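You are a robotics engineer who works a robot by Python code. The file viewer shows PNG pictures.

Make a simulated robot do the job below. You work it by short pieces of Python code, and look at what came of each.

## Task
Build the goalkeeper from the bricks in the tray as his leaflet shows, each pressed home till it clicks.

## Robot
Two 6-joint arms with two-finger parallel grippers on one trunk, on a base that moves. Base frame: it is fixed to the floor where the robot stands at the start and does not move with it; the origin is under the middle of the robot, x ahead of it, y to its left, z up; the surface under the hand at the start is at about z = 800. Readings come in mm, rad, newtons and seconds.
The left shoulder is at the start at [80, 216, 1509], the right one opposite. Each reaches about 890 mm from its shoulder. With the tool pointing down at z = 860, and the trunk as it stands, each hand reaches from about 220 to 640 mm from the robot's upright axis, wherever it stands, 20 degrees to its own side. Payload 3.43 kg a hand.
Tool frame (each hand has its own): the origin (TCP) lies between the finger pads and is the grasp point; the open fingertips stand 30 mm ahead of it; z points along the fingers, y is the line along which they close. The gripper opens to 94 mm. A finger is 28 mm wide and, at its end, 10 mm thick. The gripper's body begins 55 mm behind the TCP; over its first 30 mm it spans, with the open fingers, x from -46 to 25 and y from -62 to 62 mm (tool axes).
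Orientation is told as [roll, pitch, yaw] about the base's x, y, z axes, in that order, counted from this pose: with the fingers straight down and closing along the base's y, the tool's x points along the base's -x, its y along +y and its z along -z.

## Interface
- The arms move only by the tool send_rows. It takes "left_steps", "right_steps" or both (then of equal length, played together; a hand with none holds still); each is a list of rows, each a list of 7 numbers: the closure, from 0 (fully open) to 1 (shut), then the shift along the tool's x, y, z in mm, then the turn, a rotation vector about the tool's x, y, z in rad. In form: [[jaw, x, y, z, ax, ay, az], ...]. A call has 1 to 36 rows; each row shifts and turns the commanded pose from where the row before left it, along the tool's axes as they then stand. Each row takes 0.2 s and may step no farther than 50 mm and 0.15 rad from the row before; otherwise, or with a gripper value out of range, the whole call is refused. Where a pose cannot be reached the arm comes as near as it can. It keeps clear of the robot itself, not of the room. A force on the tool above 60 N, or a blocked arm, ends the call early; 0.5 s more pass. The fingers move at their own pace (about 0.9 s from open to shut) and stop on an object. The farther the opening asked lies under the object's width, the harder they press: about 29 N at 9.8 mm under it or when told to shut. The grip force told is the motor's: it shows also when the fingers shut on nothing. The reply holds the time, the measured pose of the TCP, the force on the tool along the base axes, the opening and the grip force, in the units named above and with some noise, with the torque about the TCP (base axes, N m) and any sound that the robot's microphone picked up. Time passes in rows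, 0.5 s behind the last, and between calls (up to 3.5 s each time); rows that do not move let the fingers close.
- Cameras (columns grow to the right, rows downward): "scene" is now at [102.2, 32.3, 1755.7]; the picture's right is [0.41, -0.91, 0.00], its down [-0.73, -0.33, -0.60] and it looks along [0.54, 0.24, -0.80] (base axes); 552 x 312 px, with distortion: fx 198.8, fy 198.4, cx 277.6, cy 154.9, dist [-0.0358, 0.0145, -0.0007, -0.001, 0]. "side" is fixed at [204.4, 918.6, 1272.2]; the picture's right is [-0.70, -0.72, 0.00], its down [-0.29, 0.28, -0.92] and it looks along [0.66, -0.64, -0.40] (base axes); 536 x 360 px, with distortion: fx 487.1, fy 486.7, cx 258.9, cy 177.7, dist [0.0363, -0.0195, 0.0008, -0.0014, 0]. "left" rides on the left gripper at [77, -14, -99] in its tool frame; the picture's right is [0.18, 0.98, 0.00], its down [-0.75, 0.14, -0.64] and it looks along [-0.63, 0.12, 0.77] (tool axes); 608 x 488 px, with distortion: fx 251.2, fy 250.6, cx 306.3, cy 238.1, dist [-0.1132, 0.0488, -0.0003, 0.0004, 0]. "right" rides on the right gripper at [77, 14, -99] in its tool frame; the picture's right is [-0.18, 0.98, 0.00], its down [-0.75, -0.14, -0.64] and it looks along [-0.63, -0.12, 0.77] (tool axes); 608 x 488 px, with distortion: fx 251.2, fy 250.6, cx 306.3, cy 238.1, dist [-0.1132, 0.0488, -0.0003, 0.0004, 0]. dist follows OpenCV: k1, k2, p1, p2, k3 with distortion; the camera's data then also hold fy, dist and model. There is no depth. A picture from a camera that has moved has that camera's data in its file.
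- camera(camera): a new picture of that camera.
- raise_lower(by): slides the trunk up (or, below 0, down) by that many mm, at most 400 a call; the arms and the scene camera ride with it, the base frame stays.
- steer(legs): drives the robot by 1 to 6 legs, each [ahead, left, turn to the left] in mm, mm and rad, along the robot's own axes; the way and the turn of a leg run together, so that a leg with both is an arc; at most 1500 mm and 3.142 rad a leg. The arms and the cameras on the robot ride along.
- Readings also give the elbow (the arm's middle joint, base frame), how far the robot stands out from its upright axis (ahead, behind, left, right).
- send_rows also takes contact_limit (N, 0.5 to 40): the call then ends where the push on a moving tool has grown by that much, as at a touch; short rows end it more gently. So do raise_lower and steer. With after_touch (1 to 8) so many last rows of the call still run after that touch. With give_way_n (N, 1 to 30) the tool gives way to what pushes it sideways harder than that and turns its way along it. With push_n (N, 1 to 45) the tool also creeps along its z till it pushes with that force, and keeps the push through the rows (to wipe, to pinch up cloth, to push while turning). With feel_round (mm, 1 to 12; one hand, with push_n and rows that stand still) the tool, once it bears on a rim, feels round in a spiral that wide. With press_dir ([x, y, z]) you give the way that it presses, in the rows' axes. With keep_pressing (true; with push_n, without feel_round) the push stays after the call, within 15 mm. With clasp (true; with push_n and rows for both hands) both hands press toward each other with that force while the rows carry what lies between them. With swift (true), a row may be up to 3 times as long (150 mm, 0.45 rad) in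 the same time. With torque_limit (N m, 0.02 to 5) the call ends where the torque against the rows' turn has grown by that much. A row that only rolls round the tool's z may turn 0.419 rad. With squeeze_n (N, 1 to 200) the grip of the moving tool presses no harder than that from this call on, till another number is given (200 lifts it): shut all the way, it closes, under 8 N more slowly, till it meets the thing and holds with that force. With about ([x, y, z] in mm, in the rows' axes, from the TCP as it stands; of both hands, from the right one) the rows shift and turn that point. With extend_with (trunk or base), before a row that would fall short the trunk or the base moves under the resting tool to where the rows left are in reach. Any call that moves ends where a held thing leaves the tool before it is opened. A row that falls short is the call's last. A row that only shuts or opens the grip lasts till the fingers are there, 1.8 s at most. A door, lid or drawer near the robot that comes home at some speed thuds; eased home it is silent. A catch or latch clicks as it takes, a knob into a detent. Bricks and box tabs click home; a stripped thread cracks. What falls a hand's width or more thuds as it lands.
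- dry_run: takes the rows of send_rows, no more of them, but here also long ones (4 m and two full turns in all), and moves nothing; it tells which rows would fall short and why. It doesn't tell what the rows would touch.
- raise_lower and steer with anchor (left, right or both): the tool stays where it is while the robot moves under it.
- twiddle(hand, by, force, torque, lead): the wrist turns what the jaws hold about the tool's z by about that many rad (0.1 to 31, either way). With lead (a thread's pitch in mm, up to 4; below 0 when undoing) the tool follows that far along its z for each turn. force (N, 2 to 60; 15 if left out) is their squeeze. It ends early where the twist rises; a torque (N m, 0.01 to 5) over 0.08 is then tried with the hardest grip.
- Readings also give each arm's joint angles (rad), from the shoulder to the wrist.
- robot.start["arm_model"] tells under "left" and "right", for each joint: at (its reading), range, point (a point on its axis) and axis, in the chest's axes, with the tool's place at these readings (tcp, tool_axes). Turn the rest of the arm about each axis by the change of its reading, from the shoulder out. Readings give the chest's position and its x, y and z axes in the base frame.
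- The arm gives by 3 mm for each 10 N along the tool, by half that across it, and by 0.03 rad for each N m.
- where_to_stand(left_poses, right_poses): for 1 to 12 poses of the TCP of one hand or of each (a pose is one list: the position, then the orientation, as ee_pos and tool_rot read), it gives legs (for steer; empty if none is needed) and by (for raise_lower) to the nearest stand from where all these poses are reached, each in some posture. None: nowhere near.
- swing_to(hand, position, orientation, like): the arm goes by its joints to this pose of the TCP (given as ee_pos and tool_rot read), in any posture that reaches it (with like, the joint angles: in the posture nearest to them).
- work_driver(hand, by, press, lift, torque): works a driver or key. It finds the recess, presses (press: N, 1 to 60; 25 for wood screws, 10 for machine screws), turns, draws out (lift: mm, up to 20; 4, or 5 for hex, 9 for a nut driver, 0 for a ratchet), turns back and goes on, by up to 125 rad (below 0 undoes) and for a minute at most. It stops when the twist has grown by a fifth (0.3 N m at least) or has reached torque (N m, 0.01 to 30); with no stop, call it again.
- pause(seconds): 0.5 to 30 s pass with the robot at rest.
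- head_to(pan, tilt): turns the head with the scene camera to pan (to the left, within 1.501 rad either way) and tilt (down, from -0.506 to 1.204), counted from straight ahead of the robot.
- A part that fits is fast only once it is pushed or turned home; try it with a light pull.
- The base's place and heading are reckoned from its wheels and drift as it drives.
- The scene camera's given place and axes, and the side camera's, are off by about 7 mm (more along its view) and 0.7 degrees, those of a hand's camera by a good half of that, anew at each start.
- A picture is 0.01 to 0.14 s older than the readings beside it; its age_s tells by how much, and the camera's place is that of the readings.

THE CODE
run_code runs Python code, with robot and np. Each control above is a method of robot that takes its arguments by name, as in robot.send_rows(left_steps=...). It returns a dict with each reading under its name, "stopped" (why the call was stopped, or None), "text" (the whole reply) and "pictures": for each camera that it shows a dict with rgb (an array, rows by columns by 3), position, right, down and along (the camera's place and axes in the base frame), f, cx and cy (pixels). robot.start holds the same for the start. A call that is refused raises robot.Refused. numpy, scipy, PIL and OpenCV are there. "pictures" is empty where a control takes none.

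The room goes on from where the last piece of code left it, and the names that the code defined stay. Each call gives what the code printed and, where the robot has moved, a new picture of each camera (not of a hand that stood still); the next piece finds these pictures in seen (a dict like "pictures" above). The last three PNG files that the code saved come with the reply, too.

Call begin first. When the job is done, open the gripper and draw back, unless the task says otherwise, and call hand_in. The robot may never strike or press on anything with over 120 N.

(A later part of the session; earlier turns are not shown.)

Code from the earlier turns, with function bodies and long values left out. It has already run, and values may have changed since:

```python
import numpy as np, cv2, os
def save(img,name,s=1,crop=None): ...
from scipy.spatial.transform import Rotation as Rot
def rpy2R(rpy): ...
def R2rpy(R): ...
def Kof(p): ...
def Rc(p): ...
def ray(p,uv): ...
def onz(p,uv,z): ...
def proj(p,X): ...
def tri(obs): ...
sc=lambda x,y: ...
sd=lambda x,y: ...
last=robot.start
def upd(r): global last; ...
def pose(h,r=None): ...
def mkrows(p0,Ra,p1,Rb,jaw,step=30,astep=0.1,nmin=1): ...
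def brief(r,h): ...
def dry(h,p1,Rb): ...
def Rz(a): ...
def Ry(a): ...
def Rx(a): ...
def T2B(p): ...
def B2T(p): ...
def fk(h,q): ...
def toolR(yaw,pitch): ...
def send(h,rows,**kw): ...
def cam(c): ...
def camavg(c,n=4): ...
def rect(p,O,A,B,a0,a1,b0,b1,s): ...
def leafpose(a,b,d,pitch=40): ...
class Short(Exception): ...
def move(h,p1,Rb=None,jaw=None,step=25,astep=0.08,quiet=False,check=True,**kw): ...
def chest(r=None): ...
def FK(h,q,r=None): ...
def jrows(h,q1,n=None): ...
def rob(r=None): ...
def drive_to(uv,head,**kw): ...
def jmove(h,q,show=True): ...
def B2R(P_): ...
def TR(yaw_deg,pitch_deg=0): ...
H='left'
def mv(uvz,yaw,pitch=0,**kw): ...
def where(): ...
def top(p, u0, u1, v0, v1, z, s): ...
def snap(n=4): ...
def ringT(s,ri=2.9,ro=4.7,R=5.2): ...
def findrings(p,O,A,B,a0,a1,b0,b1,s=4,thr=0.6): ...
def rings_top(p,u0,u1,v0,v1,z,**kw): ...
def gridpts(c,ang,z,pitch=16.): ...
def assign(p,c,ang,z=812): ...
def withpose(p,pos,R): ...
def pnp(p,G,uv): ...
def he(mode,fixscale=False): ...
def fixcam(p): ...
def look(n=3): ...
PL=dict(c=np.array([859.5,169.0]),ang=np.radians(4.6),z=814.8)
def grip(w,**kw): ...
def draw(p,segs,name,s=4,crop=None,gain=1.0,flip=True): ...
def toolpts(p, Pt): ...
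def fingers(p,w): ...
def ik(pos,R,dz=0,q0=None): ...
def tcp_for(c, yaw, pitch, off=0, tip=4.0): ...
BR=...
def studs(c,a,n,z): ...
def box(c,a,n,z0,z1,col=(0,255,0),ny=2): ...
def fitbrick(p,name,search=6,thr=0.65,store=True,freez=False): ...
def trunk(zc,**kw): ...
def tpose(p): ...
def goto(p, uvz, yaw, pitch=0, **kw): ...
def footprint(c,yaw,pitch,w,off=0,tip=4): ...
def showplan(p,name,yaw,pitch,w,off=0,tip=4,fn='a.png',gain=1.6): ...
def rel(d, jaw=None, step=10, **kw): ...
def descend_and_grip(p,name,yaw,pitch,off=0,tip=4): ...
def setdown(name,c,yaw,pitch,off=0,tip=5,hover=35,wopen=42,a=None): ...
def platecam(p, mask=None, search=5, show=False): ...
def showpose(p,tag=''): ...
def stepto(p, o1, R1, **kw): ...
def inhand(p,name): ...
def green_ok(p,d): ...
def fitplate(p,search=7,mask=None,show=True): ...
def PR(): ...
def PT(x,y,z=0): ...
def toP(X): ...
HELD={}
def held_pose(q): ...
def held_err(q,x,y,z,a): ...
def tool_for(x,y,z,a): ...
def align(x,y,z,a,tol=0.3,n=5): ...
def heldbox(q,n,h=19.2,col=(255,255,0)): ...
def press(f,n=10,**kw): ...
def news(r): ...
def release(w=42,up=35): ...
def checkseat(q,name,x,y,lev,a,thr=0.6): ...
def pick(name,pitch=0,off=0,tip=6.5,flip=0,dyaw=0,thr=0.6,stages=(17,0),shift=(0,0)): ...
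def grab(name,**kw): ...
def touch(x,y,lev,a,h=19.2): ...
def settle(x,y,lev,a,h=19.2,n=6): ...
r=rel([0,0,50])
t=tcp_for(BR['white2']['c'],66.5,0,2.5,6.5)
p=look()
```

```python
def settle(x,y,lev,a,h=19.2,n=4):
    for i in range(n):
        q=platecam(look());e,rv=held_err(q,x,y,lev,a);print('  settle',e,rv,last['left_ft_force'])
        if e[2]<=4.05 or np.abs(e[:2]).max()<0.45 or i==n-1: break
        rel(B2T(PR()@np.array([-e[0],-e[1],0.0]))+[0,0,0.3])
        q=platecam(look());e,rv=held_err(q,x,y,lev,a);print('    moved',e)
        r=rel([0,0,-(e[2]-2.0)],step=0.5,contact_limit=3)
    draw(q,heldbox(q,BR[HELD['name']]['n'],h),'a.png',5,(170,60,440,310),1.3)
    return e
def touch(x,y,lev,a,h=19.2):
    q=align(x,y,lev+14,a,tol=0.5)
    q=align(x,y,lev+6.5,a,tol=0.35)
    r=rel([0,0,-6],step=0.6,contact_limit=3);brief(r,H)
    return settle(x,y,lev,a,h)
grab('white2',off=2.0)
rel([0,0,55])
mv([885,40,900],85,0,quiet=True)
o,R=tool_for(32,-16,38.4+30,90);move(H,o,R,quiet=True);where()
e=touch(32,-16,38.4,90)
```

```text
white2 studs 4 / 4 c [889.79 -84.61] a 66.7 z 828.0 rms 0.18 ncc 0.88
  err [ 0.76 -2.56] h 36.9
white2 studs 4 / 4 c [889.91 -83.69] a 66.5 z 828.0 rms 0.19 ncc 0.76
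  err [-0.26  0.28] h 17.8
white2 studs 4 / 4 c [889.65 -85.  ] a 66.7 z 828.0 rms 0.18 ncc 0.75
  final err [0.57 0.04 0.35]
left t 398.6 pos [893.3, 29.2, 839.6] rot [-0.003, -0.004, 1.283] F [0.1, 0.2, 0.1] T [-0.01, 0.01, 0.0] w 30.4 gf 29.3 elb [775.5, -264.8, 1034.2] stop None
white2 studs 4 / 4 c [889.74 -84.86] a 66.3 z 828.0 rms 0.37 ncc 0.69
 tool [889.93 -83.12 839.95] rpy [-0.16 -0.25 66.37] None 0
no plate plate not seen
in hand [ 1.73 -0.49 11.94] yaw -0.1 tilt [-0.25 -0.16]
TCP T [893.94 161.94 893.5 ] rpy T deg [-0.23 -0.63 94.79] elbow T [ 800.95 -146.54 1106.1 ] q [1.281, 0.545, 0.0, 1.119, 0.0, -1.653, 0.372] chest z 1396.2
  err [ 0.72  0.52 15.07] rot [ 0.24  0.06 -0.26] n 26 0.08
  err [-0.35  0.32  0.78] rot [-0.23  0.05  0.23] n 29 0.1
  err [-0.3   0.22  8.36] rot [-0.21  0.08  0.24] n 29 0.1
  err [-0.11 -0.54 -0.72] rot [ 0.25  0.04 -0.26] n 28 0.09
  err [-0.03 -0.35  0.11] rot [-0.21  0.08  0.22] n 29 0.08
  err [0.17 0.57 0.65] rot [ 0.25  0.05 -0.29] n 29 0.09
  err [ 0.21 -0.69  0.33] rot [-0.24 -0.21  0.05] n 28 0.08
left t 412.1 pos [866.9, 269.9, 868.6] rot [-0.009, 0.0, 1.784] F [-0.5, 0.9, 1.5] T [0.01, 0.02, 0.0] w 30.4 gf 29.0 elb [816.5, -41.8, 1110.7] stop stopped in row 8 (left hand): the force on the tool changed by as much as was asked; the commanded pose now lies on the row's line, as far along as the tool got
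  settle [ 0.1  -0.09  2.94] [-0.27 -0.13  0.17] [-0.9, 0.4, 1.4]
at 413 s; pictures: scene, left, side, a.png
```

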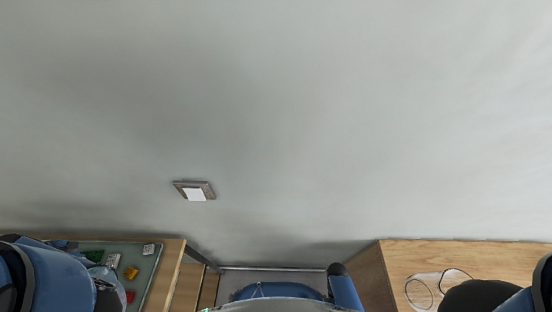

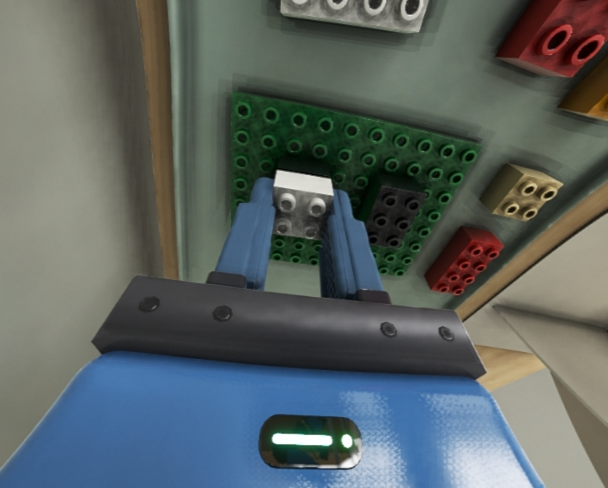

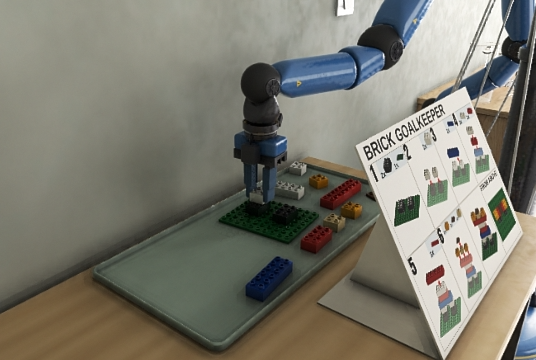

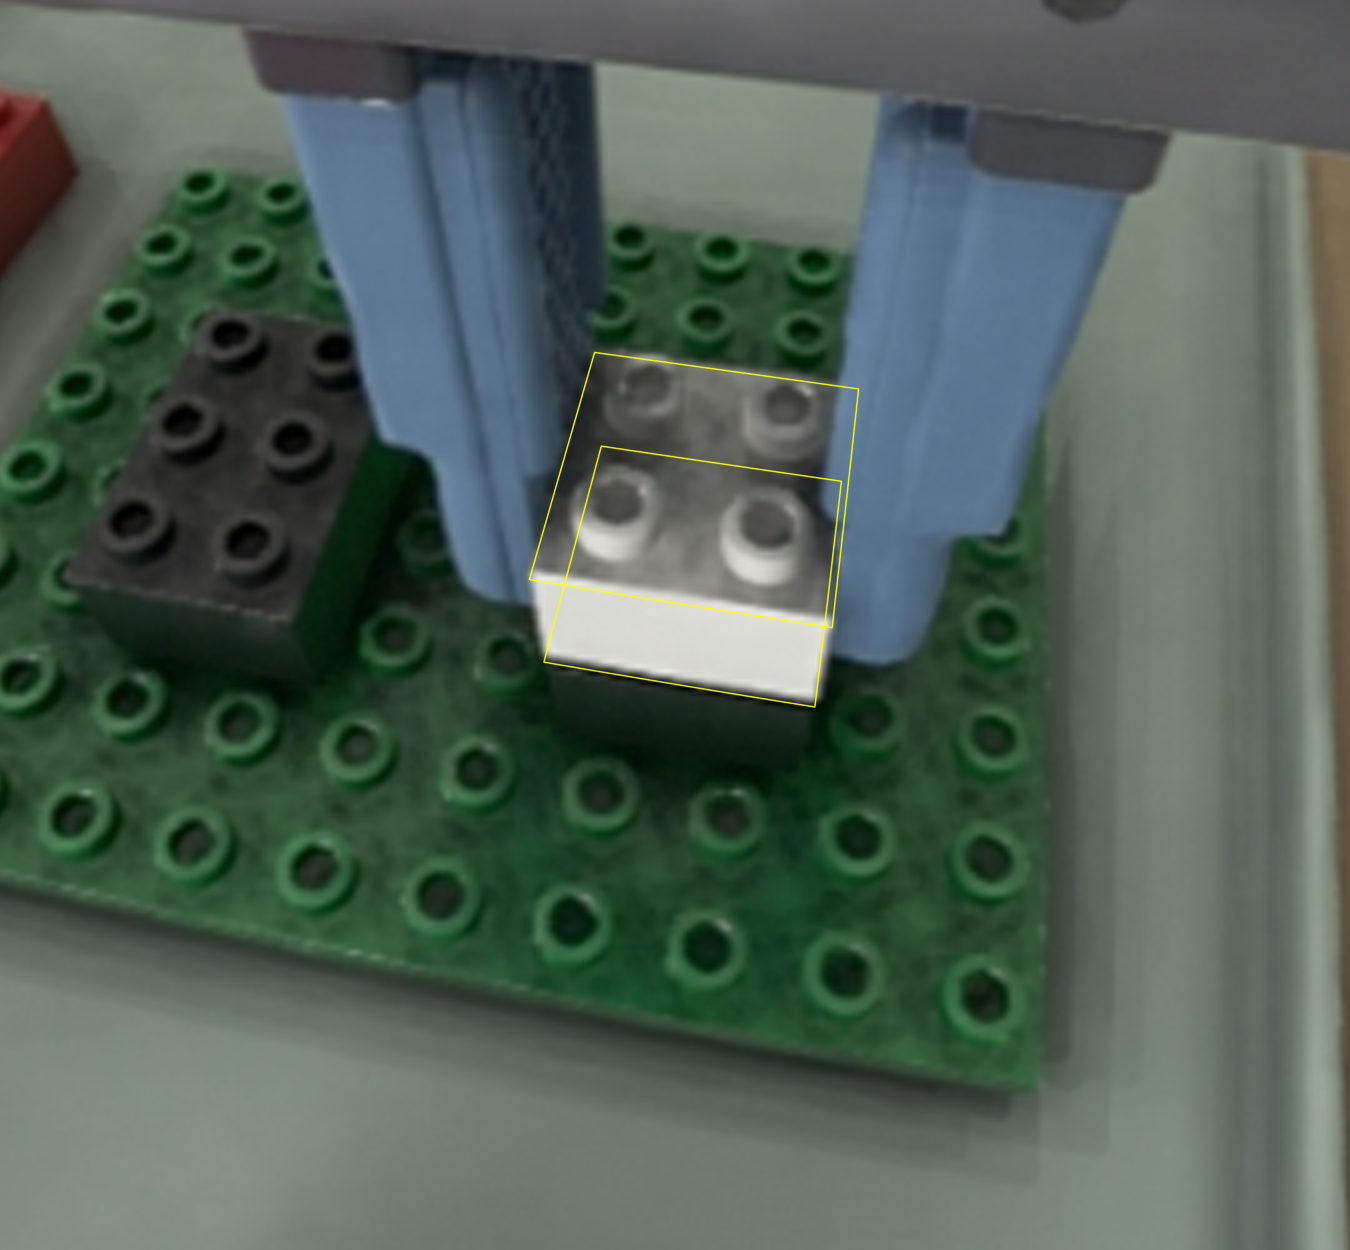

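```python
def presshome(x,y,lev,a,forces=(20,28,36)):
    for f in forces:
        r=press(f,11);ck='click' in r['text']
        q=platecam(look());ck=ck or 'click' in last['text'];print('  ',f,held_err(q,x,y,lev,a),last['left_ft_force'],'CLICK' if ck else 'no click')
        if ck: return True
    return False
def finish(name,x,y,lev,a,up=35):
    release(up=up)
    p=look();s,_,_=fitplate(p);PL['c']=(PL['c']+s[:2])/2 if np.linalg.norm(PL['c']-s[:2])<1.5 else s[:2];PL['ang']=s[2];q=platecam(p)
    draw(q,checkseat(q,name,x,y,lev,a),'a.png',5,(170,40,440,300),1.3)
ok=presshome(32,-16,38.4,90)
if ok: finish('white2',32,-16,38.4,90)
```

```text
left t 415.0 pos [866.8, 270.0, 864.1] rot [-0.008, -0.006, 1.786] F [-0.8, -1.9, 19.7] T [-0.15, 0.13, 0.06] w 30.4 gf 29.4 elb [818.2, -43.1, 1111.0] stop None
   >> heard: click
   20 (array([ 0.13, -0.24, -0.3 ]), array([ 0.04, -0.16,  0.21])) [-0.2, -2.5, 19.7] CLICK
F before opening [-1.5, 2.4, 2.8]
left t 422.1 pos [865.6, 271.4, 898.4] rot [-0.006, -0.004, 1.785] F [-0.2, 0.6, 1.0] T [-0.01, -0.04, -0.05] w 42.6 gf 0.0 elb [815.2, -43.9, 1105.4] stop None
plate n 30 c [861.13 172.05] ang 4.86 z 815.27 rms 0.1
white2 studs 4 / 4 c [894.17 158.32] a 94.8 z 853.2 rms 0.12 ncc 0.86
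   seat error [ 0.04 -0.28 -0.  ] ang -0.07
at 423 s; pictures: scene, left, side, a.png
```

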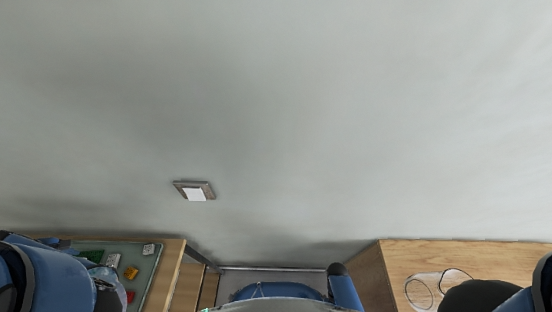

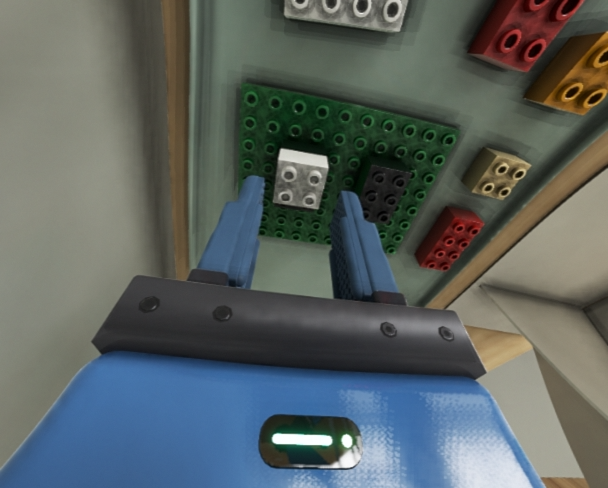

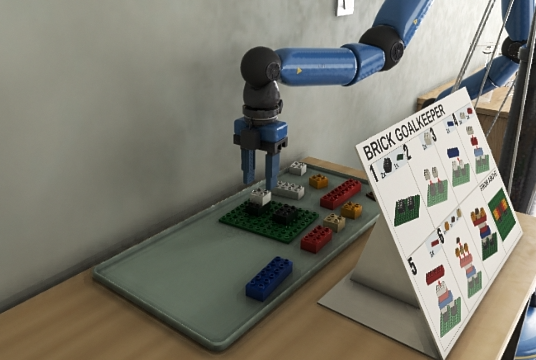

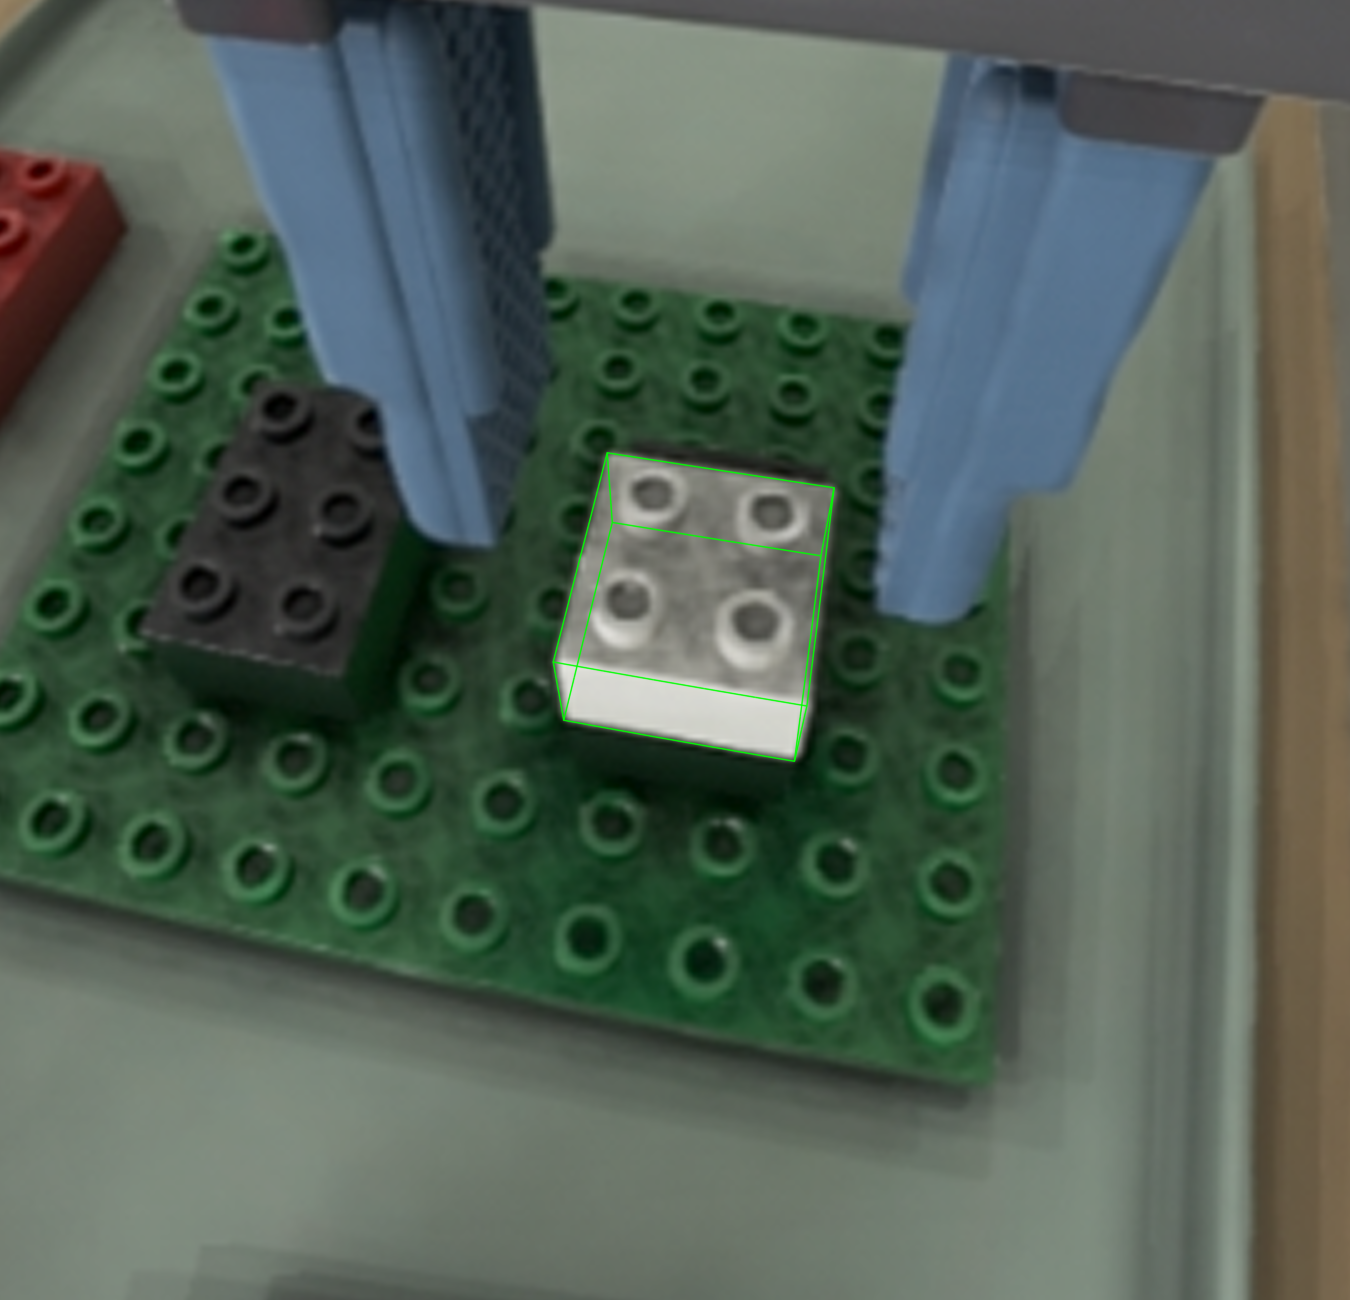

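```python
def align(x,y,z,a,tol=0.3,n=5):
    for i in range(n):
        q=platecam(look());e,rv=held_err(q,x,y,z,a);print('  err',e,'rot',rv,'n',q['n'],round(q['rms'],2))
        if np.abs(e[:2]).max()<tol and abs(e[2])<1.1 and np.abs(rv).max()<0.45: break
        if i==n-1: break
        o,R=tpose(q);o1,R1=tool_for(x,y,z,a)
        w=Rot.from_matrix(R1@R.T).as_rotvec();w=np.sign(w)*np.maximum(np.abs(w)-np.radians(0.22),0)
        R2=Rot.from_rotvec(w).as_matrix()@R
        d=-e*np.where(np.abs(e)<1.2,0.65,0.93);c=held_pose(q)[0]+PR()@d
        stepto(q,c-R2@HELD['c'],R2)
    return q
mv([890,60,905],50,5,quiet=True)
t=tcp_for(BR['white1']['c'],10.2,15,0,5)
mv(t+[-4,0,38],10.2,15);where()
p=look();fitbrick(p,'white1')
showplan(p,'white1',BR['white1']['a'],15,42,off=0,tip=5,gain=1.3,fn='b.png')
p=pick('white1',pitch=15,tip=5)
rel([-3,0,20])
setdown('white1',(920,-57),6,15,hover=22)
rel([0,0,10])
t=tcp_for(BR['white1']['c'],6,0,0,6.5)
mv(t+[0,0,32],6,0);where()
p=look();fitbrick(p,'white1')
showplan(p,'white1',BR['white1']['a'],0,42,tip=6.5,gain=1.3)
```

```text
left t 427.4 pos [938.7, 48.6, 879.0] rot [-0.003, -0.26, 0.302] F [-0.7, -0.9, 0.0] T [-0.01, 0.0, -0.01] w 42.6 gf 0.0 elb [777.7, -262.3, 1032.7] stop None
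TCP T [937.39 -69.43 879.  ] rpy T deg [ -0.17 -14.9   10.1 ] elbow T [ 738.69 -357.7  1032.7 ] q [1.091, -0.105, 0.0, 1.932, 0.208, -1.667, -0.881] chest z 1398.6
white1 studs 4 / 4 c [949.2  -65.81] a 10.2 z 828.0 rms 0.15 ncc 0.89
white1 studs 4 / 4 c [949.23 -65.8 ] a 10.3 z 828.0 rms 0.15 ncc 0.9
  err [5.17 1.28] h 39.6
white1 studs 4 / 4 c [949.9  -66.04] a 10.5 z 828.0 rms 0.18 ncc 0.8
  err [ 0.08 -0.04] h 15.7
white1 studs 4 / 4 c [950.06 -64.85] a 10.7 z 828.0 rms 0.05 ncc 0.81
  final err [ 1.61 -0.32 -0.31]
left t 434.8 pos [945.6, 52.3, 842.0] rot [-0.005, -0.261, 0.308] F [-0.2, 1.1, 0.1] T [-0.03, -0.02, 0.01] w 30.8 gf 29.3 elb [778.6, -263.7, 1033.9] stop None
white1 studs 3 / 4 c [951.6 -65.4] a 10.5 z 828.0 rms 0.13 ncc 0.76
 tool [944.06 -66.04 841.79] rpy [ -0.19 -14.88  10.42] None 0
left t 441.3 pos [912.6, 57.1, 841.4] rot [0.0, -0.263, 0.23] F [-0.1, -0.6, 0.7] T [0.02, -0.05, 0.01] w 30.8 gf 29.1 elb [778.2, -261.0, 1034.4] stop stopped in row 12 (left hand): the force on the tool changed by as much as was asked; the commanded pose now lies on the row's line, as far along as the tool got
expected [912.28 -57.81 841.6 ] at [912.56 -57.73 841.4 ]
left t 442.0 pos [912.6, 57.0, 841.0] rot [0.0, -0.263, 0.23] F [-0.9, -0.5, -0.2] T [0.04, 0.06, 0.02] w 41.8 gf 0.0 elb [778.2, -261.0, 1034.4] stop None
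left t 444.7 pos [919.6, 59.4, 872.6] rot [0.001, -0.001, 0.232] F [0.3, -0.3, 0.6] T [0.01, -0.01, 0.0] w 41.8 gf 0.1 elb [791.1, -233.4, 1034.1] stop None
TCP T [919.79 -56.32 872.6 ] rpy T deg [ 0.06 -0.06  6.09] elbow T [ 755.61 -330.71 1034.1 ] q [1.033, -0.009, 0.0, 1.831, -0.002, -1.82, -0.929] chest z 1398.6
white1 studs 4 / 4 c [919.59 -56.92] a 5.7 z 828.0 rms 0.09 ncc 0.86
at 445 s; pictures: scene, left, side, b.png, a.png
```

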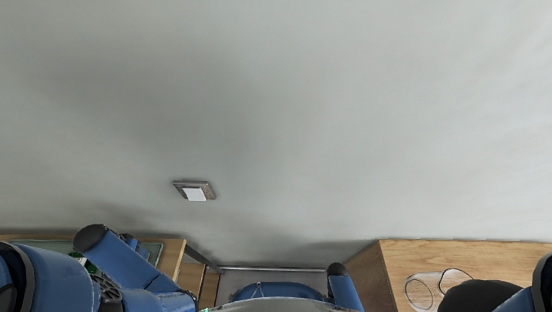

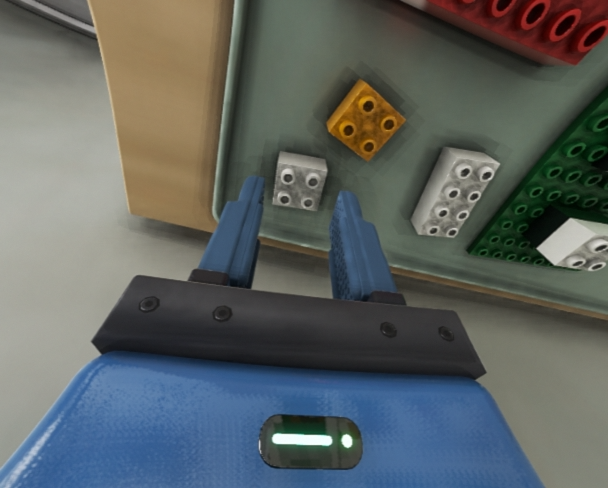

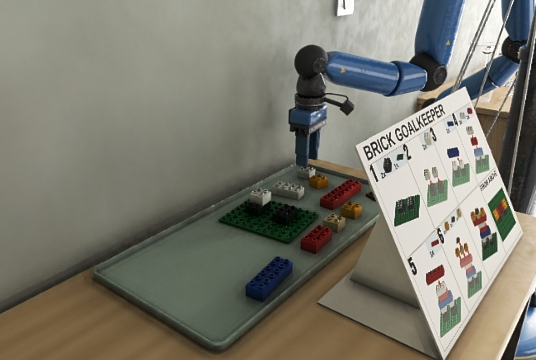

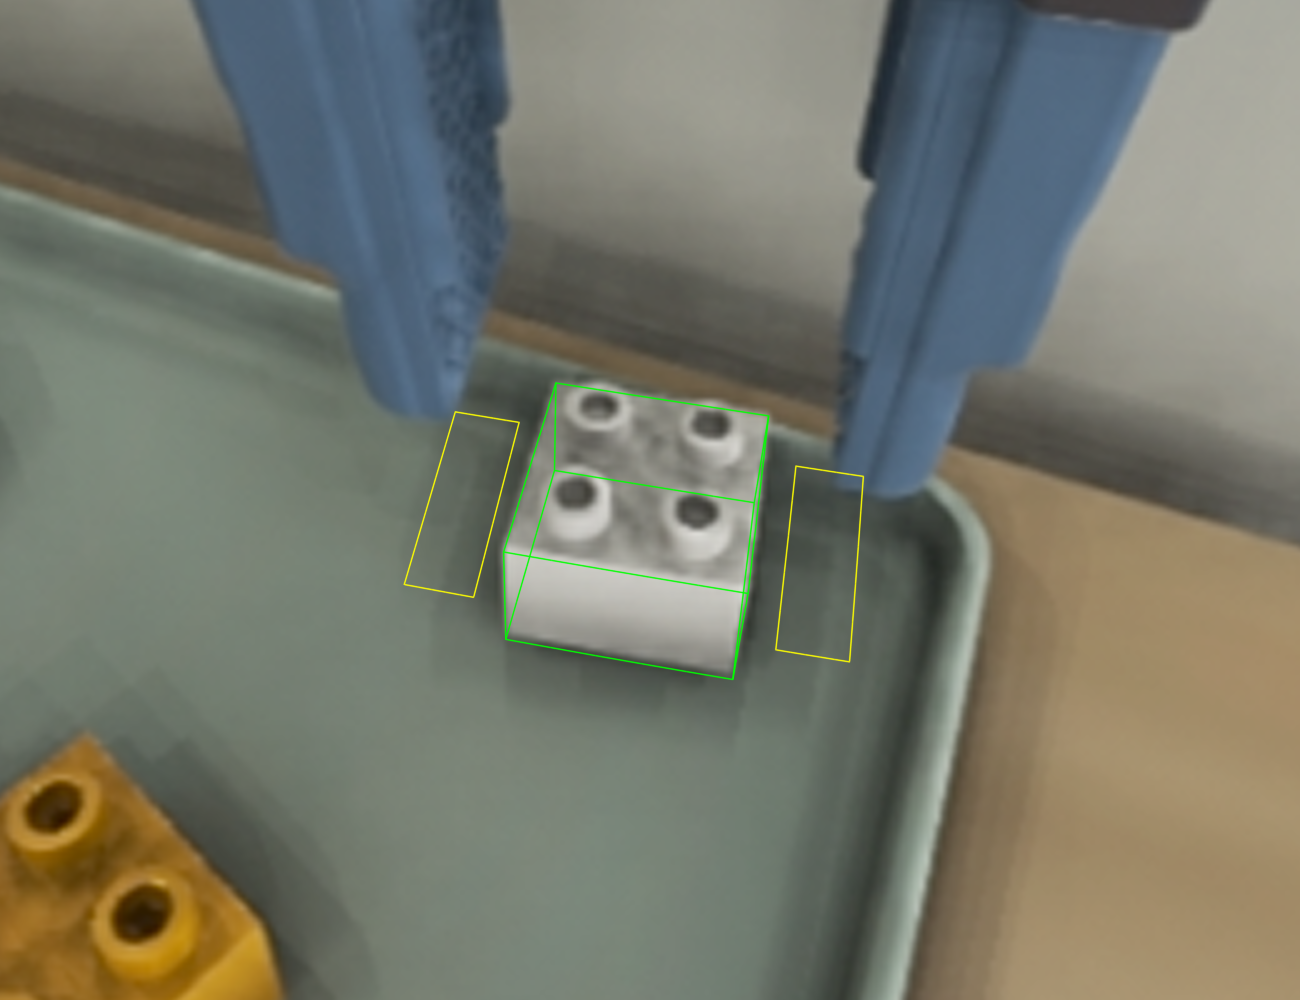

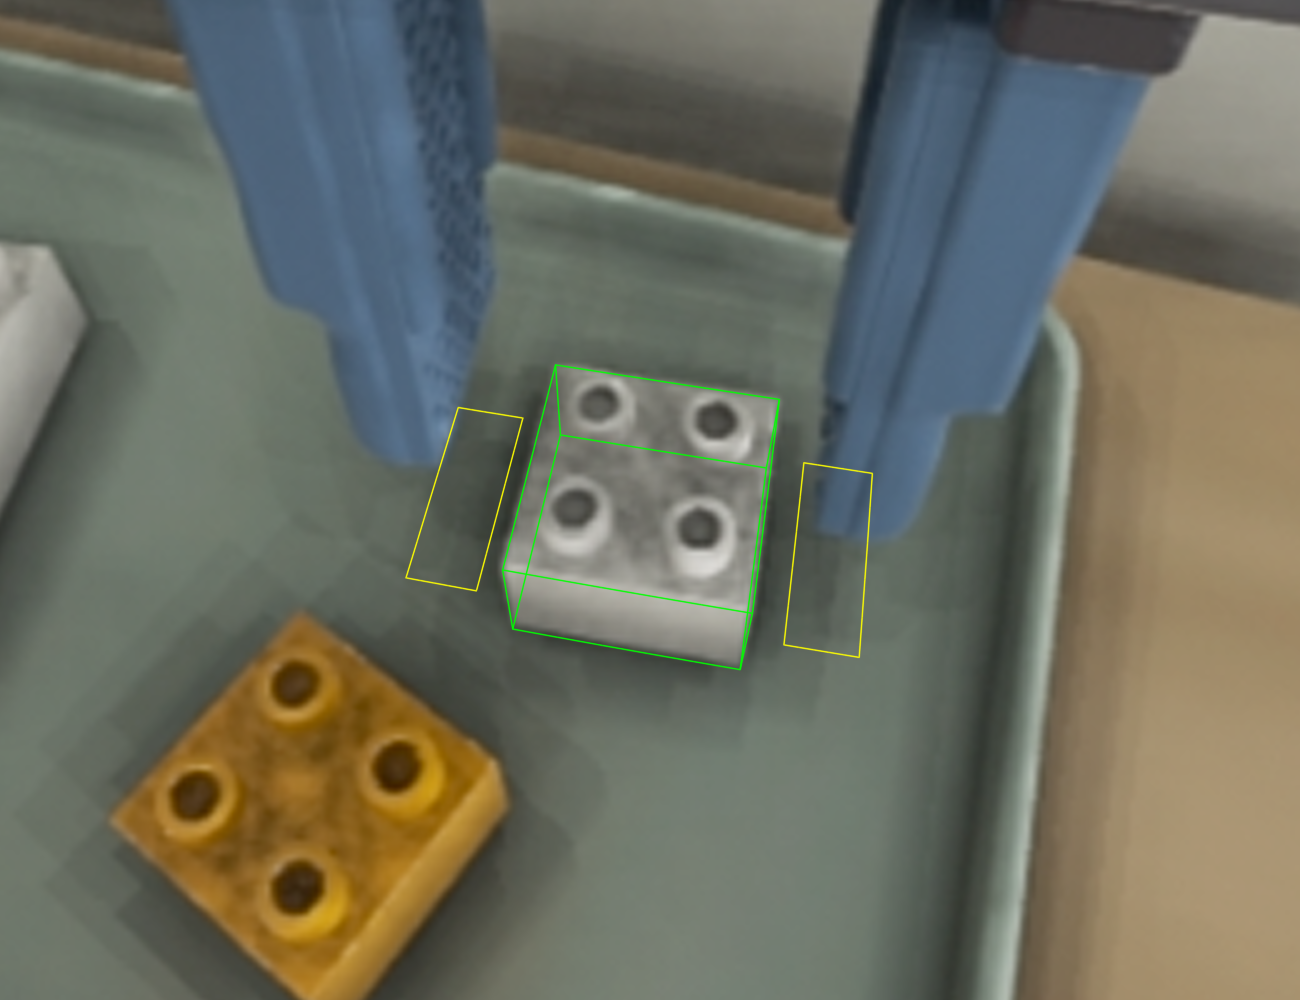

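```python
grab('white1')
rel([0,0,62])
mv([850,60,905],70,0,quiet=True)
o,R=tool_for(-32,-16,38.4+36,90);move(H,o,R,quiet=True);where()
e=touch(-32,-16,38.4,90)
```

```text
white1 studs 4 / 4 c [919.48 -56.91] a 5.6 z 828.0 rms 0.08 ncc 0.86
  err [ 0.01 -1.22] h 32.7
white1 studs 3 / 4 c [919.14 -56.49] a 5.6 z 828.0 rms 0.12 ncc 0.84
  err [0.15 0.06] h 16.5
white1 studs 4 / 4 c [918.97 -56.87] a 5.9 z 828.0 rms 0.29 ncc 0.74
  final err [-0.14 -0.05  0.8 ]
left t 450.8 pos [918.8, 58.3, 840.0] rot [0.0, 0.004, 0.224] F [-0.1, -0.3, -0.3] T [0.0, -0.01, 0.02] w 30.2 gf 28.7 elb [792.5, -237.9, 1036.6] stop None
white1 studs 2 / 4 c [920.35 -57.7 ] a 5.0 z 828.0 rms 0.07 ncc 0.81
 tool [919.46 -57.2  840.16] rpy [0.04 0.22 5.77] None 0
 tool [917.5  -56.51 840.29] rpy [0.1  0.25 5.73] 10 0.06
white1 studs 2 / 4 c [918.48 -56.96] a 5.0 z 828.0 rms 0.05 ncc 0.81
in hand [-1.48 -0.52 12.29] yaw 0.19 tilt [0.25 0.1 ]
TCP T [828.01 153.84 903.7 ] rpy T deg [ 0.06  0.23 94.96] elbow T [ 773.11 -162.68 1092.4 ] q [1.398, 0.48, 0.0, 1.257, 0.0, -1.738, 0.255] chest z 1398.6
  err [-2.14  2.34 24.28] rot [-0.01 -0.06  0.18] n 30 0.1
  err [ 0.3  -0.71  0.52] rot [ 0.06 -0.04  0.18] n 31 0.1
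  err [ 0.3  -0.69  0.56] rot [ 0.05 -0.05  0.17] n 31 0.1
  err [0.47 0.39 0.38] rot [ 0.08 -0.02  0.19] n 31 0.1
  err [0.46 0.34 7.75] rot [ 0.07 -0.01  0.19] n 29 0.1
  err [-0.39  0.8   0.77] rot [ 0.01 -0.01  0.21] n 33 0.11
  err [-0.4  -0.13  0.46] rot [ 0.05 -0.01  0.18] n 33 0.11
  err [ 0.58 -0.06  0.19] rot [ 0.03 -0.04  0.2 ] n 32 0.1
  err [ 0.6  -0.11  0.17] rot [ 0.02 -0.03  0.2 ] n 32 0.1
left t 468.1 pos [804.7, 253.9, 868.4] rot [0.001, 0.002, 1.781] F [0.3, 0.5, 1.1] T [0.01, 0.04, -0.01] w 30.2 gf 28.9 elb [786.1, -63.8, 1091.4] stop stopped in row 8 (left hand): the force on the tool changed by as much as was asked; the commanded pose now lies on the row's line, as far along as the tool got
  settle [-0.24  0.42  3.55] [ 0.04 -0.    0.19] [-0.6, 0.4, 0.1]
at 469 s; pictures: scene, left, side, a.png
```

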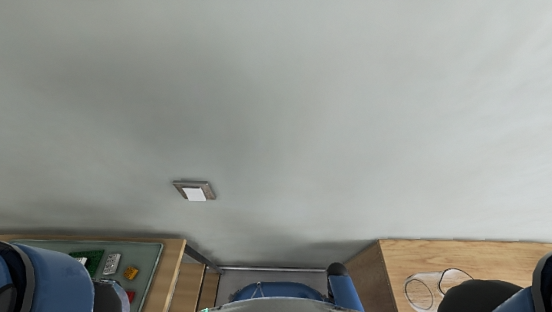

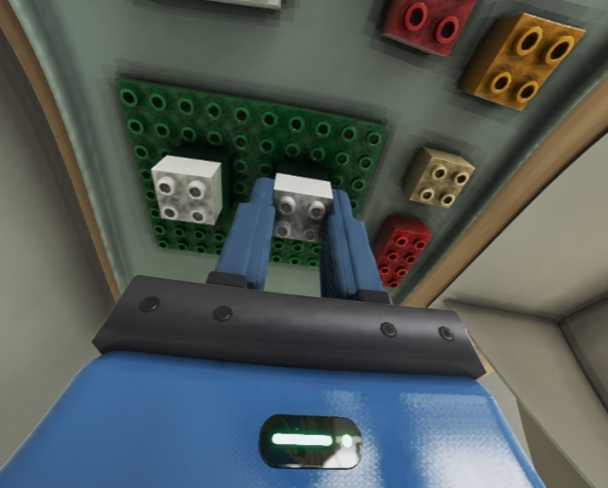

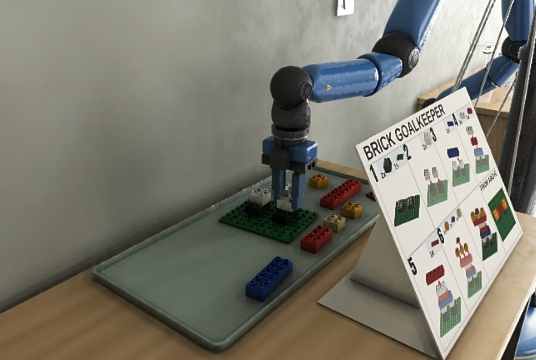

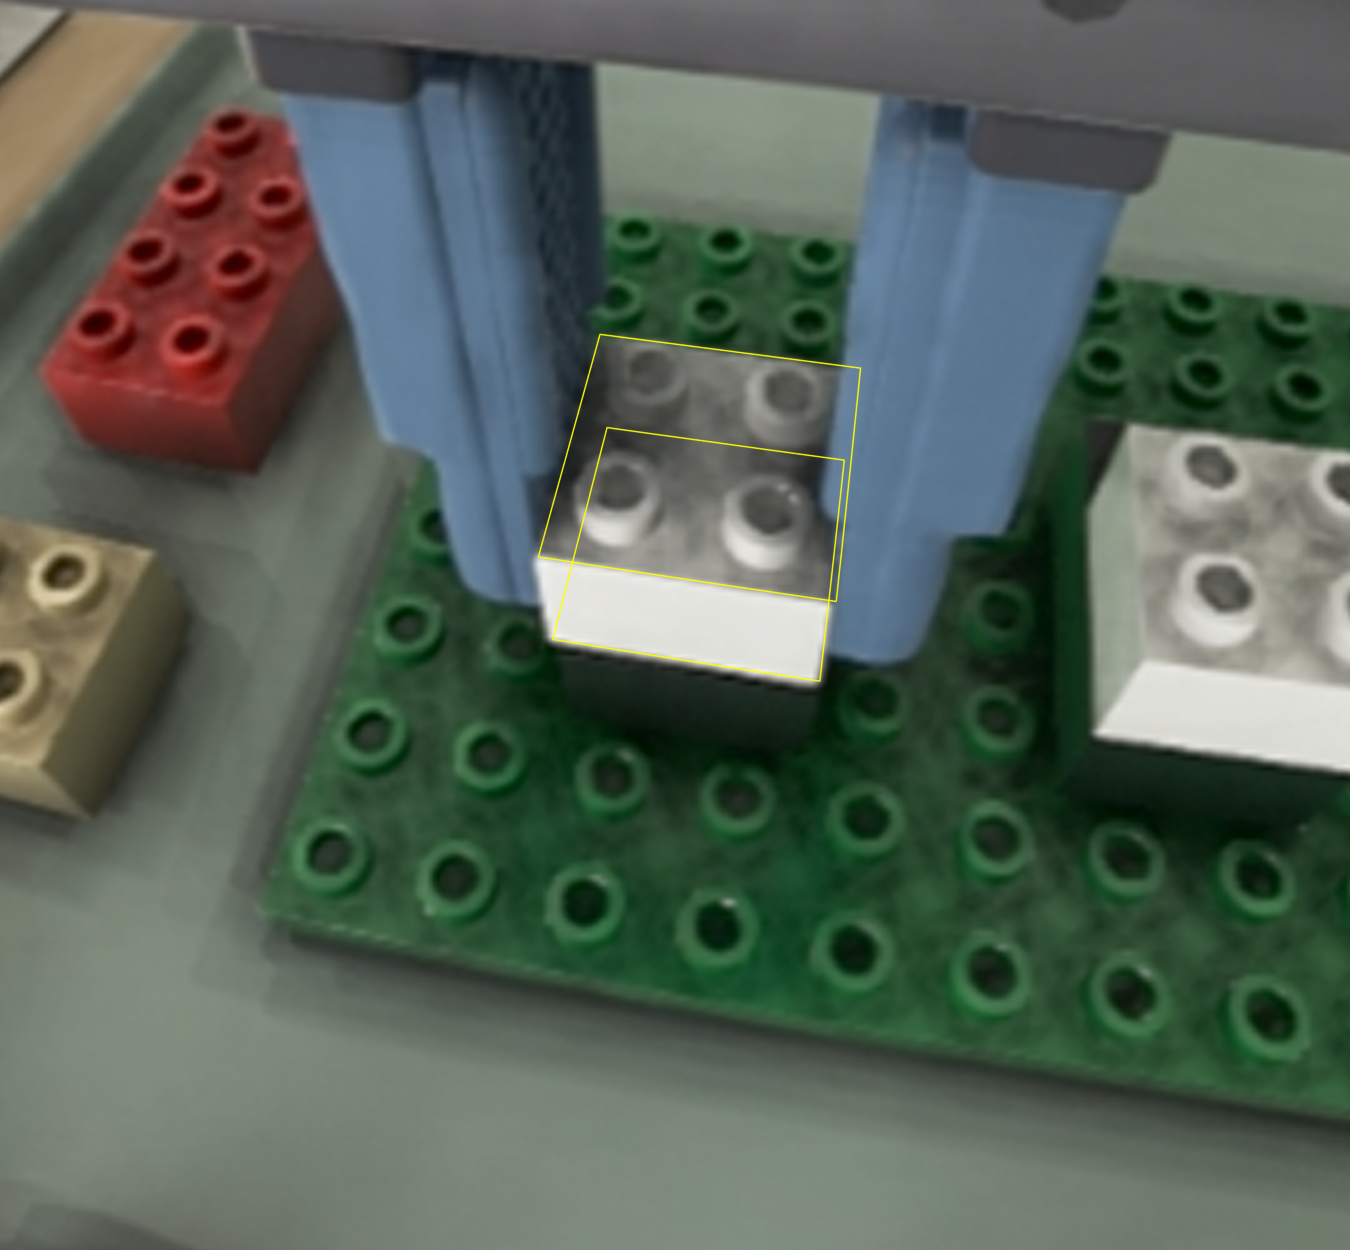

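```python
ok=presshome(-32,-16,38.4,90)
if ok: finish('white1',-32,-16,38.4,90)
```

```text
left t 471.0 pos [804.0, 254.1, 863.6] rot [0.001, 0.002, 1.783] F [0.5, -2.1, 19.8] T [-0.23, 0.0, 0.1] w 30.2 gf 29.9 elb [790.2, -59.9, 1095.3] stop None
   >> heard: click
   20 (array([ 0.21,  1.16, -0.67]), array([ 0.05, -0.  ,  0.33])) [-0.8, -2.2, 19.1] CLICK
F before opening [0.1, -1.2, 5.4]
left t 478.2 pos [805.0, 255.3, 896.9] rot [0.001, 0.004, 1.783] F [0.7, 0.1, -0.4] T [0.06, 0.02, -0.01] w 42.6 gf 0.0 elb [787.1, -60.7, 1092.9] stop None
plate n 36 c [861.33 171.09] ang 4.89 z 815.44 rms 0.12
white1 studs 4 / 4 c [830.52 152.72] a 94.4 z 853.2 rms 0.04 ncc 0.84
   seat error [-0.07 -0.06 -0.  ] ang -0.48
at 479 s; pictures: scene, left, side, a.png
```

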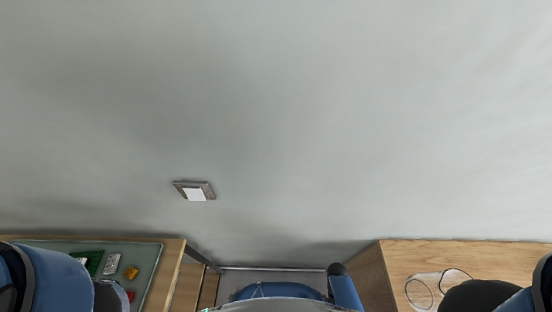

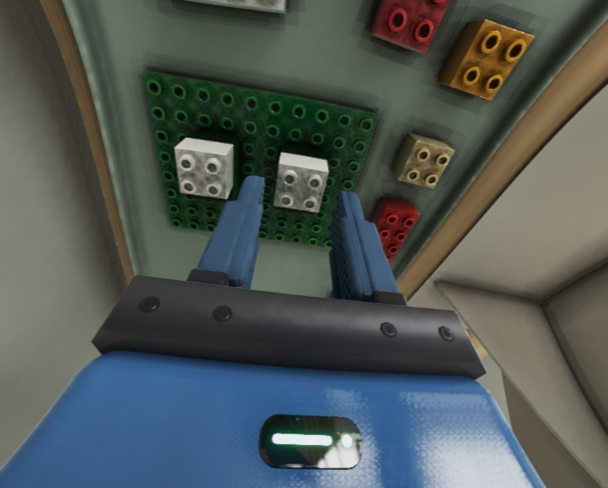

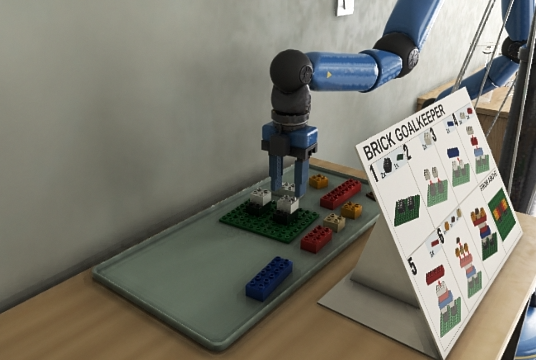

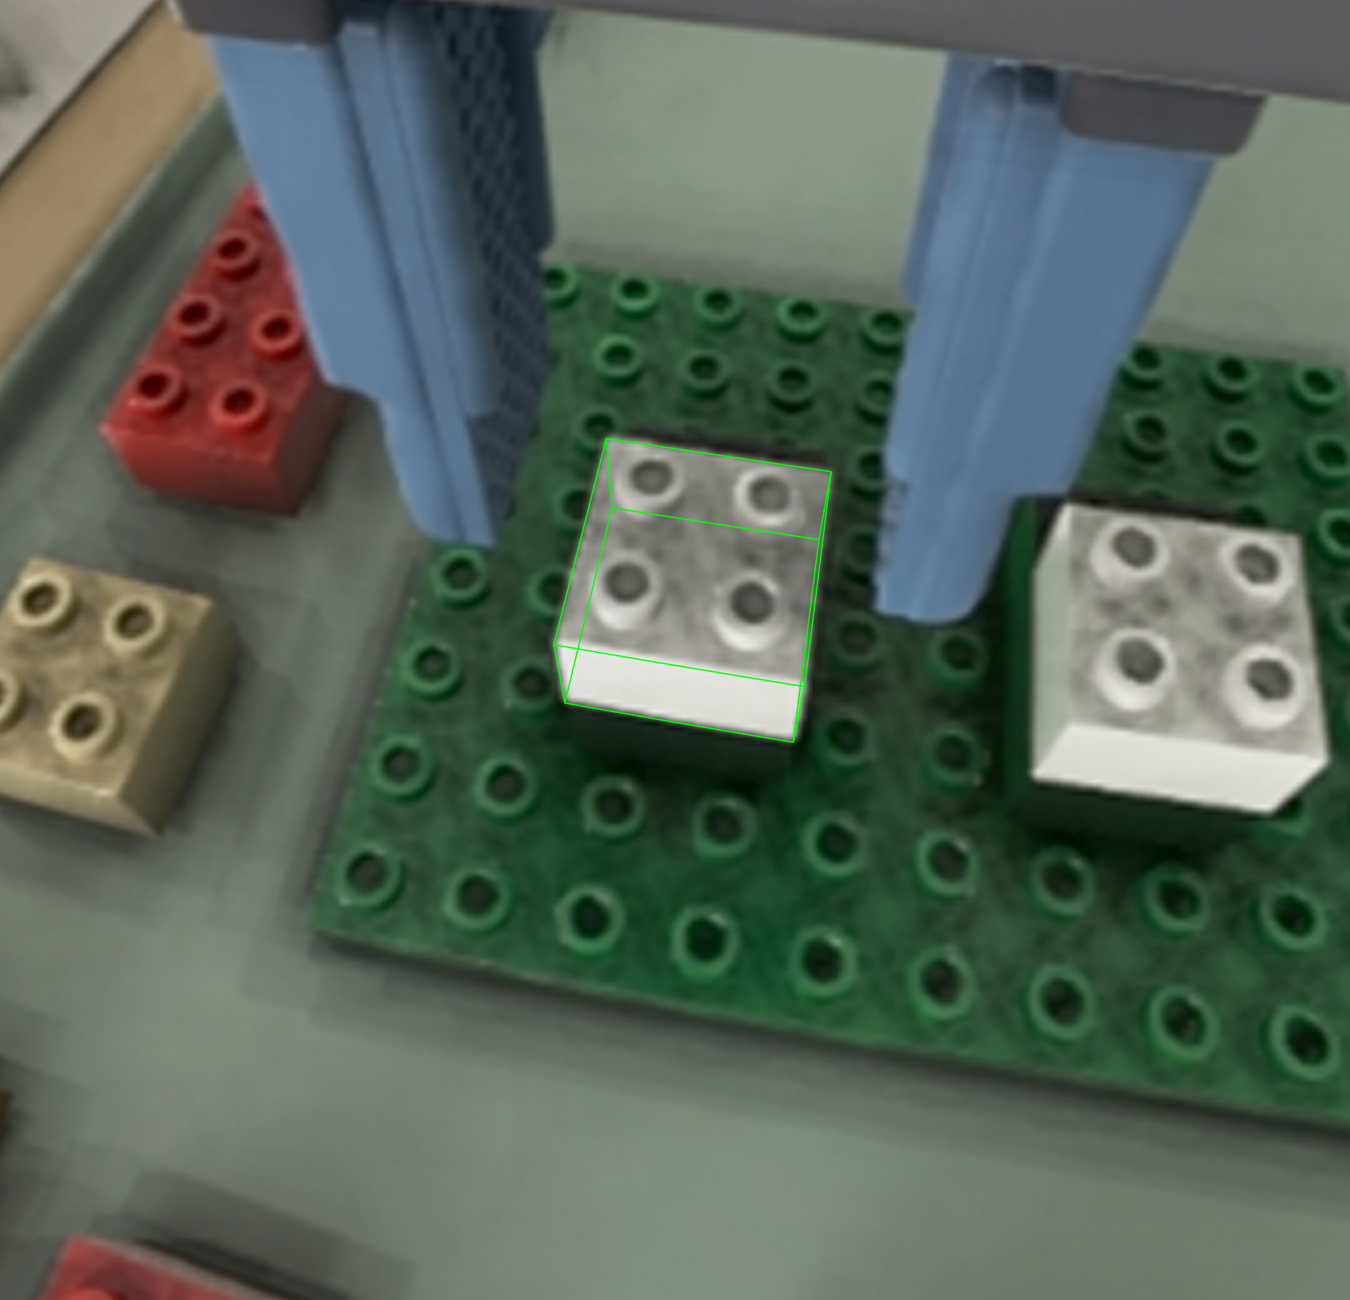

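```python
mv([830,140,915],95,0,quiet=True)
drive_to((662,-513),0.0)
mv([830,170,915],95,0,quiet=True)
p=look();x,_,_=fitplate(p);PL['c']=x[:2];PL['ang']=x[2]
mv([745,270,895],96,0,quiet=True)
trunk(1240,anchor='left')
grip(40)
t=tcp_for(BR['blue']['c'],96,0,0,6.5)
mv(t+[0,0,34],96,0);where()
p=look();fitbrick(p,'blue')
showplan(p,'blue',BR['blue']['a'],0,40,tip=6.5,gain=1.4)
```

```text
robot T [ 657.15 -510.09] head 0.004 stop None stands [305.0, 371.0, 761.0, 338.0]
plate n 36 c [861.26 171.62] ang 4.74 z 814.72 rms 0.11
chest 1268.6 stop None TCP [745.11 270.75 897.  ] elbow [ 742.8   -33.16 1013.6 ] right z 573.8
left t 489.2 pos [682.9, 433.5, 874.3] rot [0.003, 0.002, 1.796] F [0.3, 0.2, -0.5] T [0.02, 0.03, 0.03] w 40.4 gf 0.1 elb [724.3, 113.5, 1094.4] stop None
TCP T [731.85 344.49 874.3 ] rpy T deg [ 0.17  0.11 95.7 ] elbow T [ 732.81   21.83 1094.4 ] q [1.578, 0.967, 0.0, 0.675, -0.002, -1.644, 0.093] chest z 1268.6
blue studs 12 / 12 c [733.16 344.08] a 95.8 z 828.0 rms 0.11 ncc 0.93
at 490 s; pictures: scene, right, left, side, a.png
```

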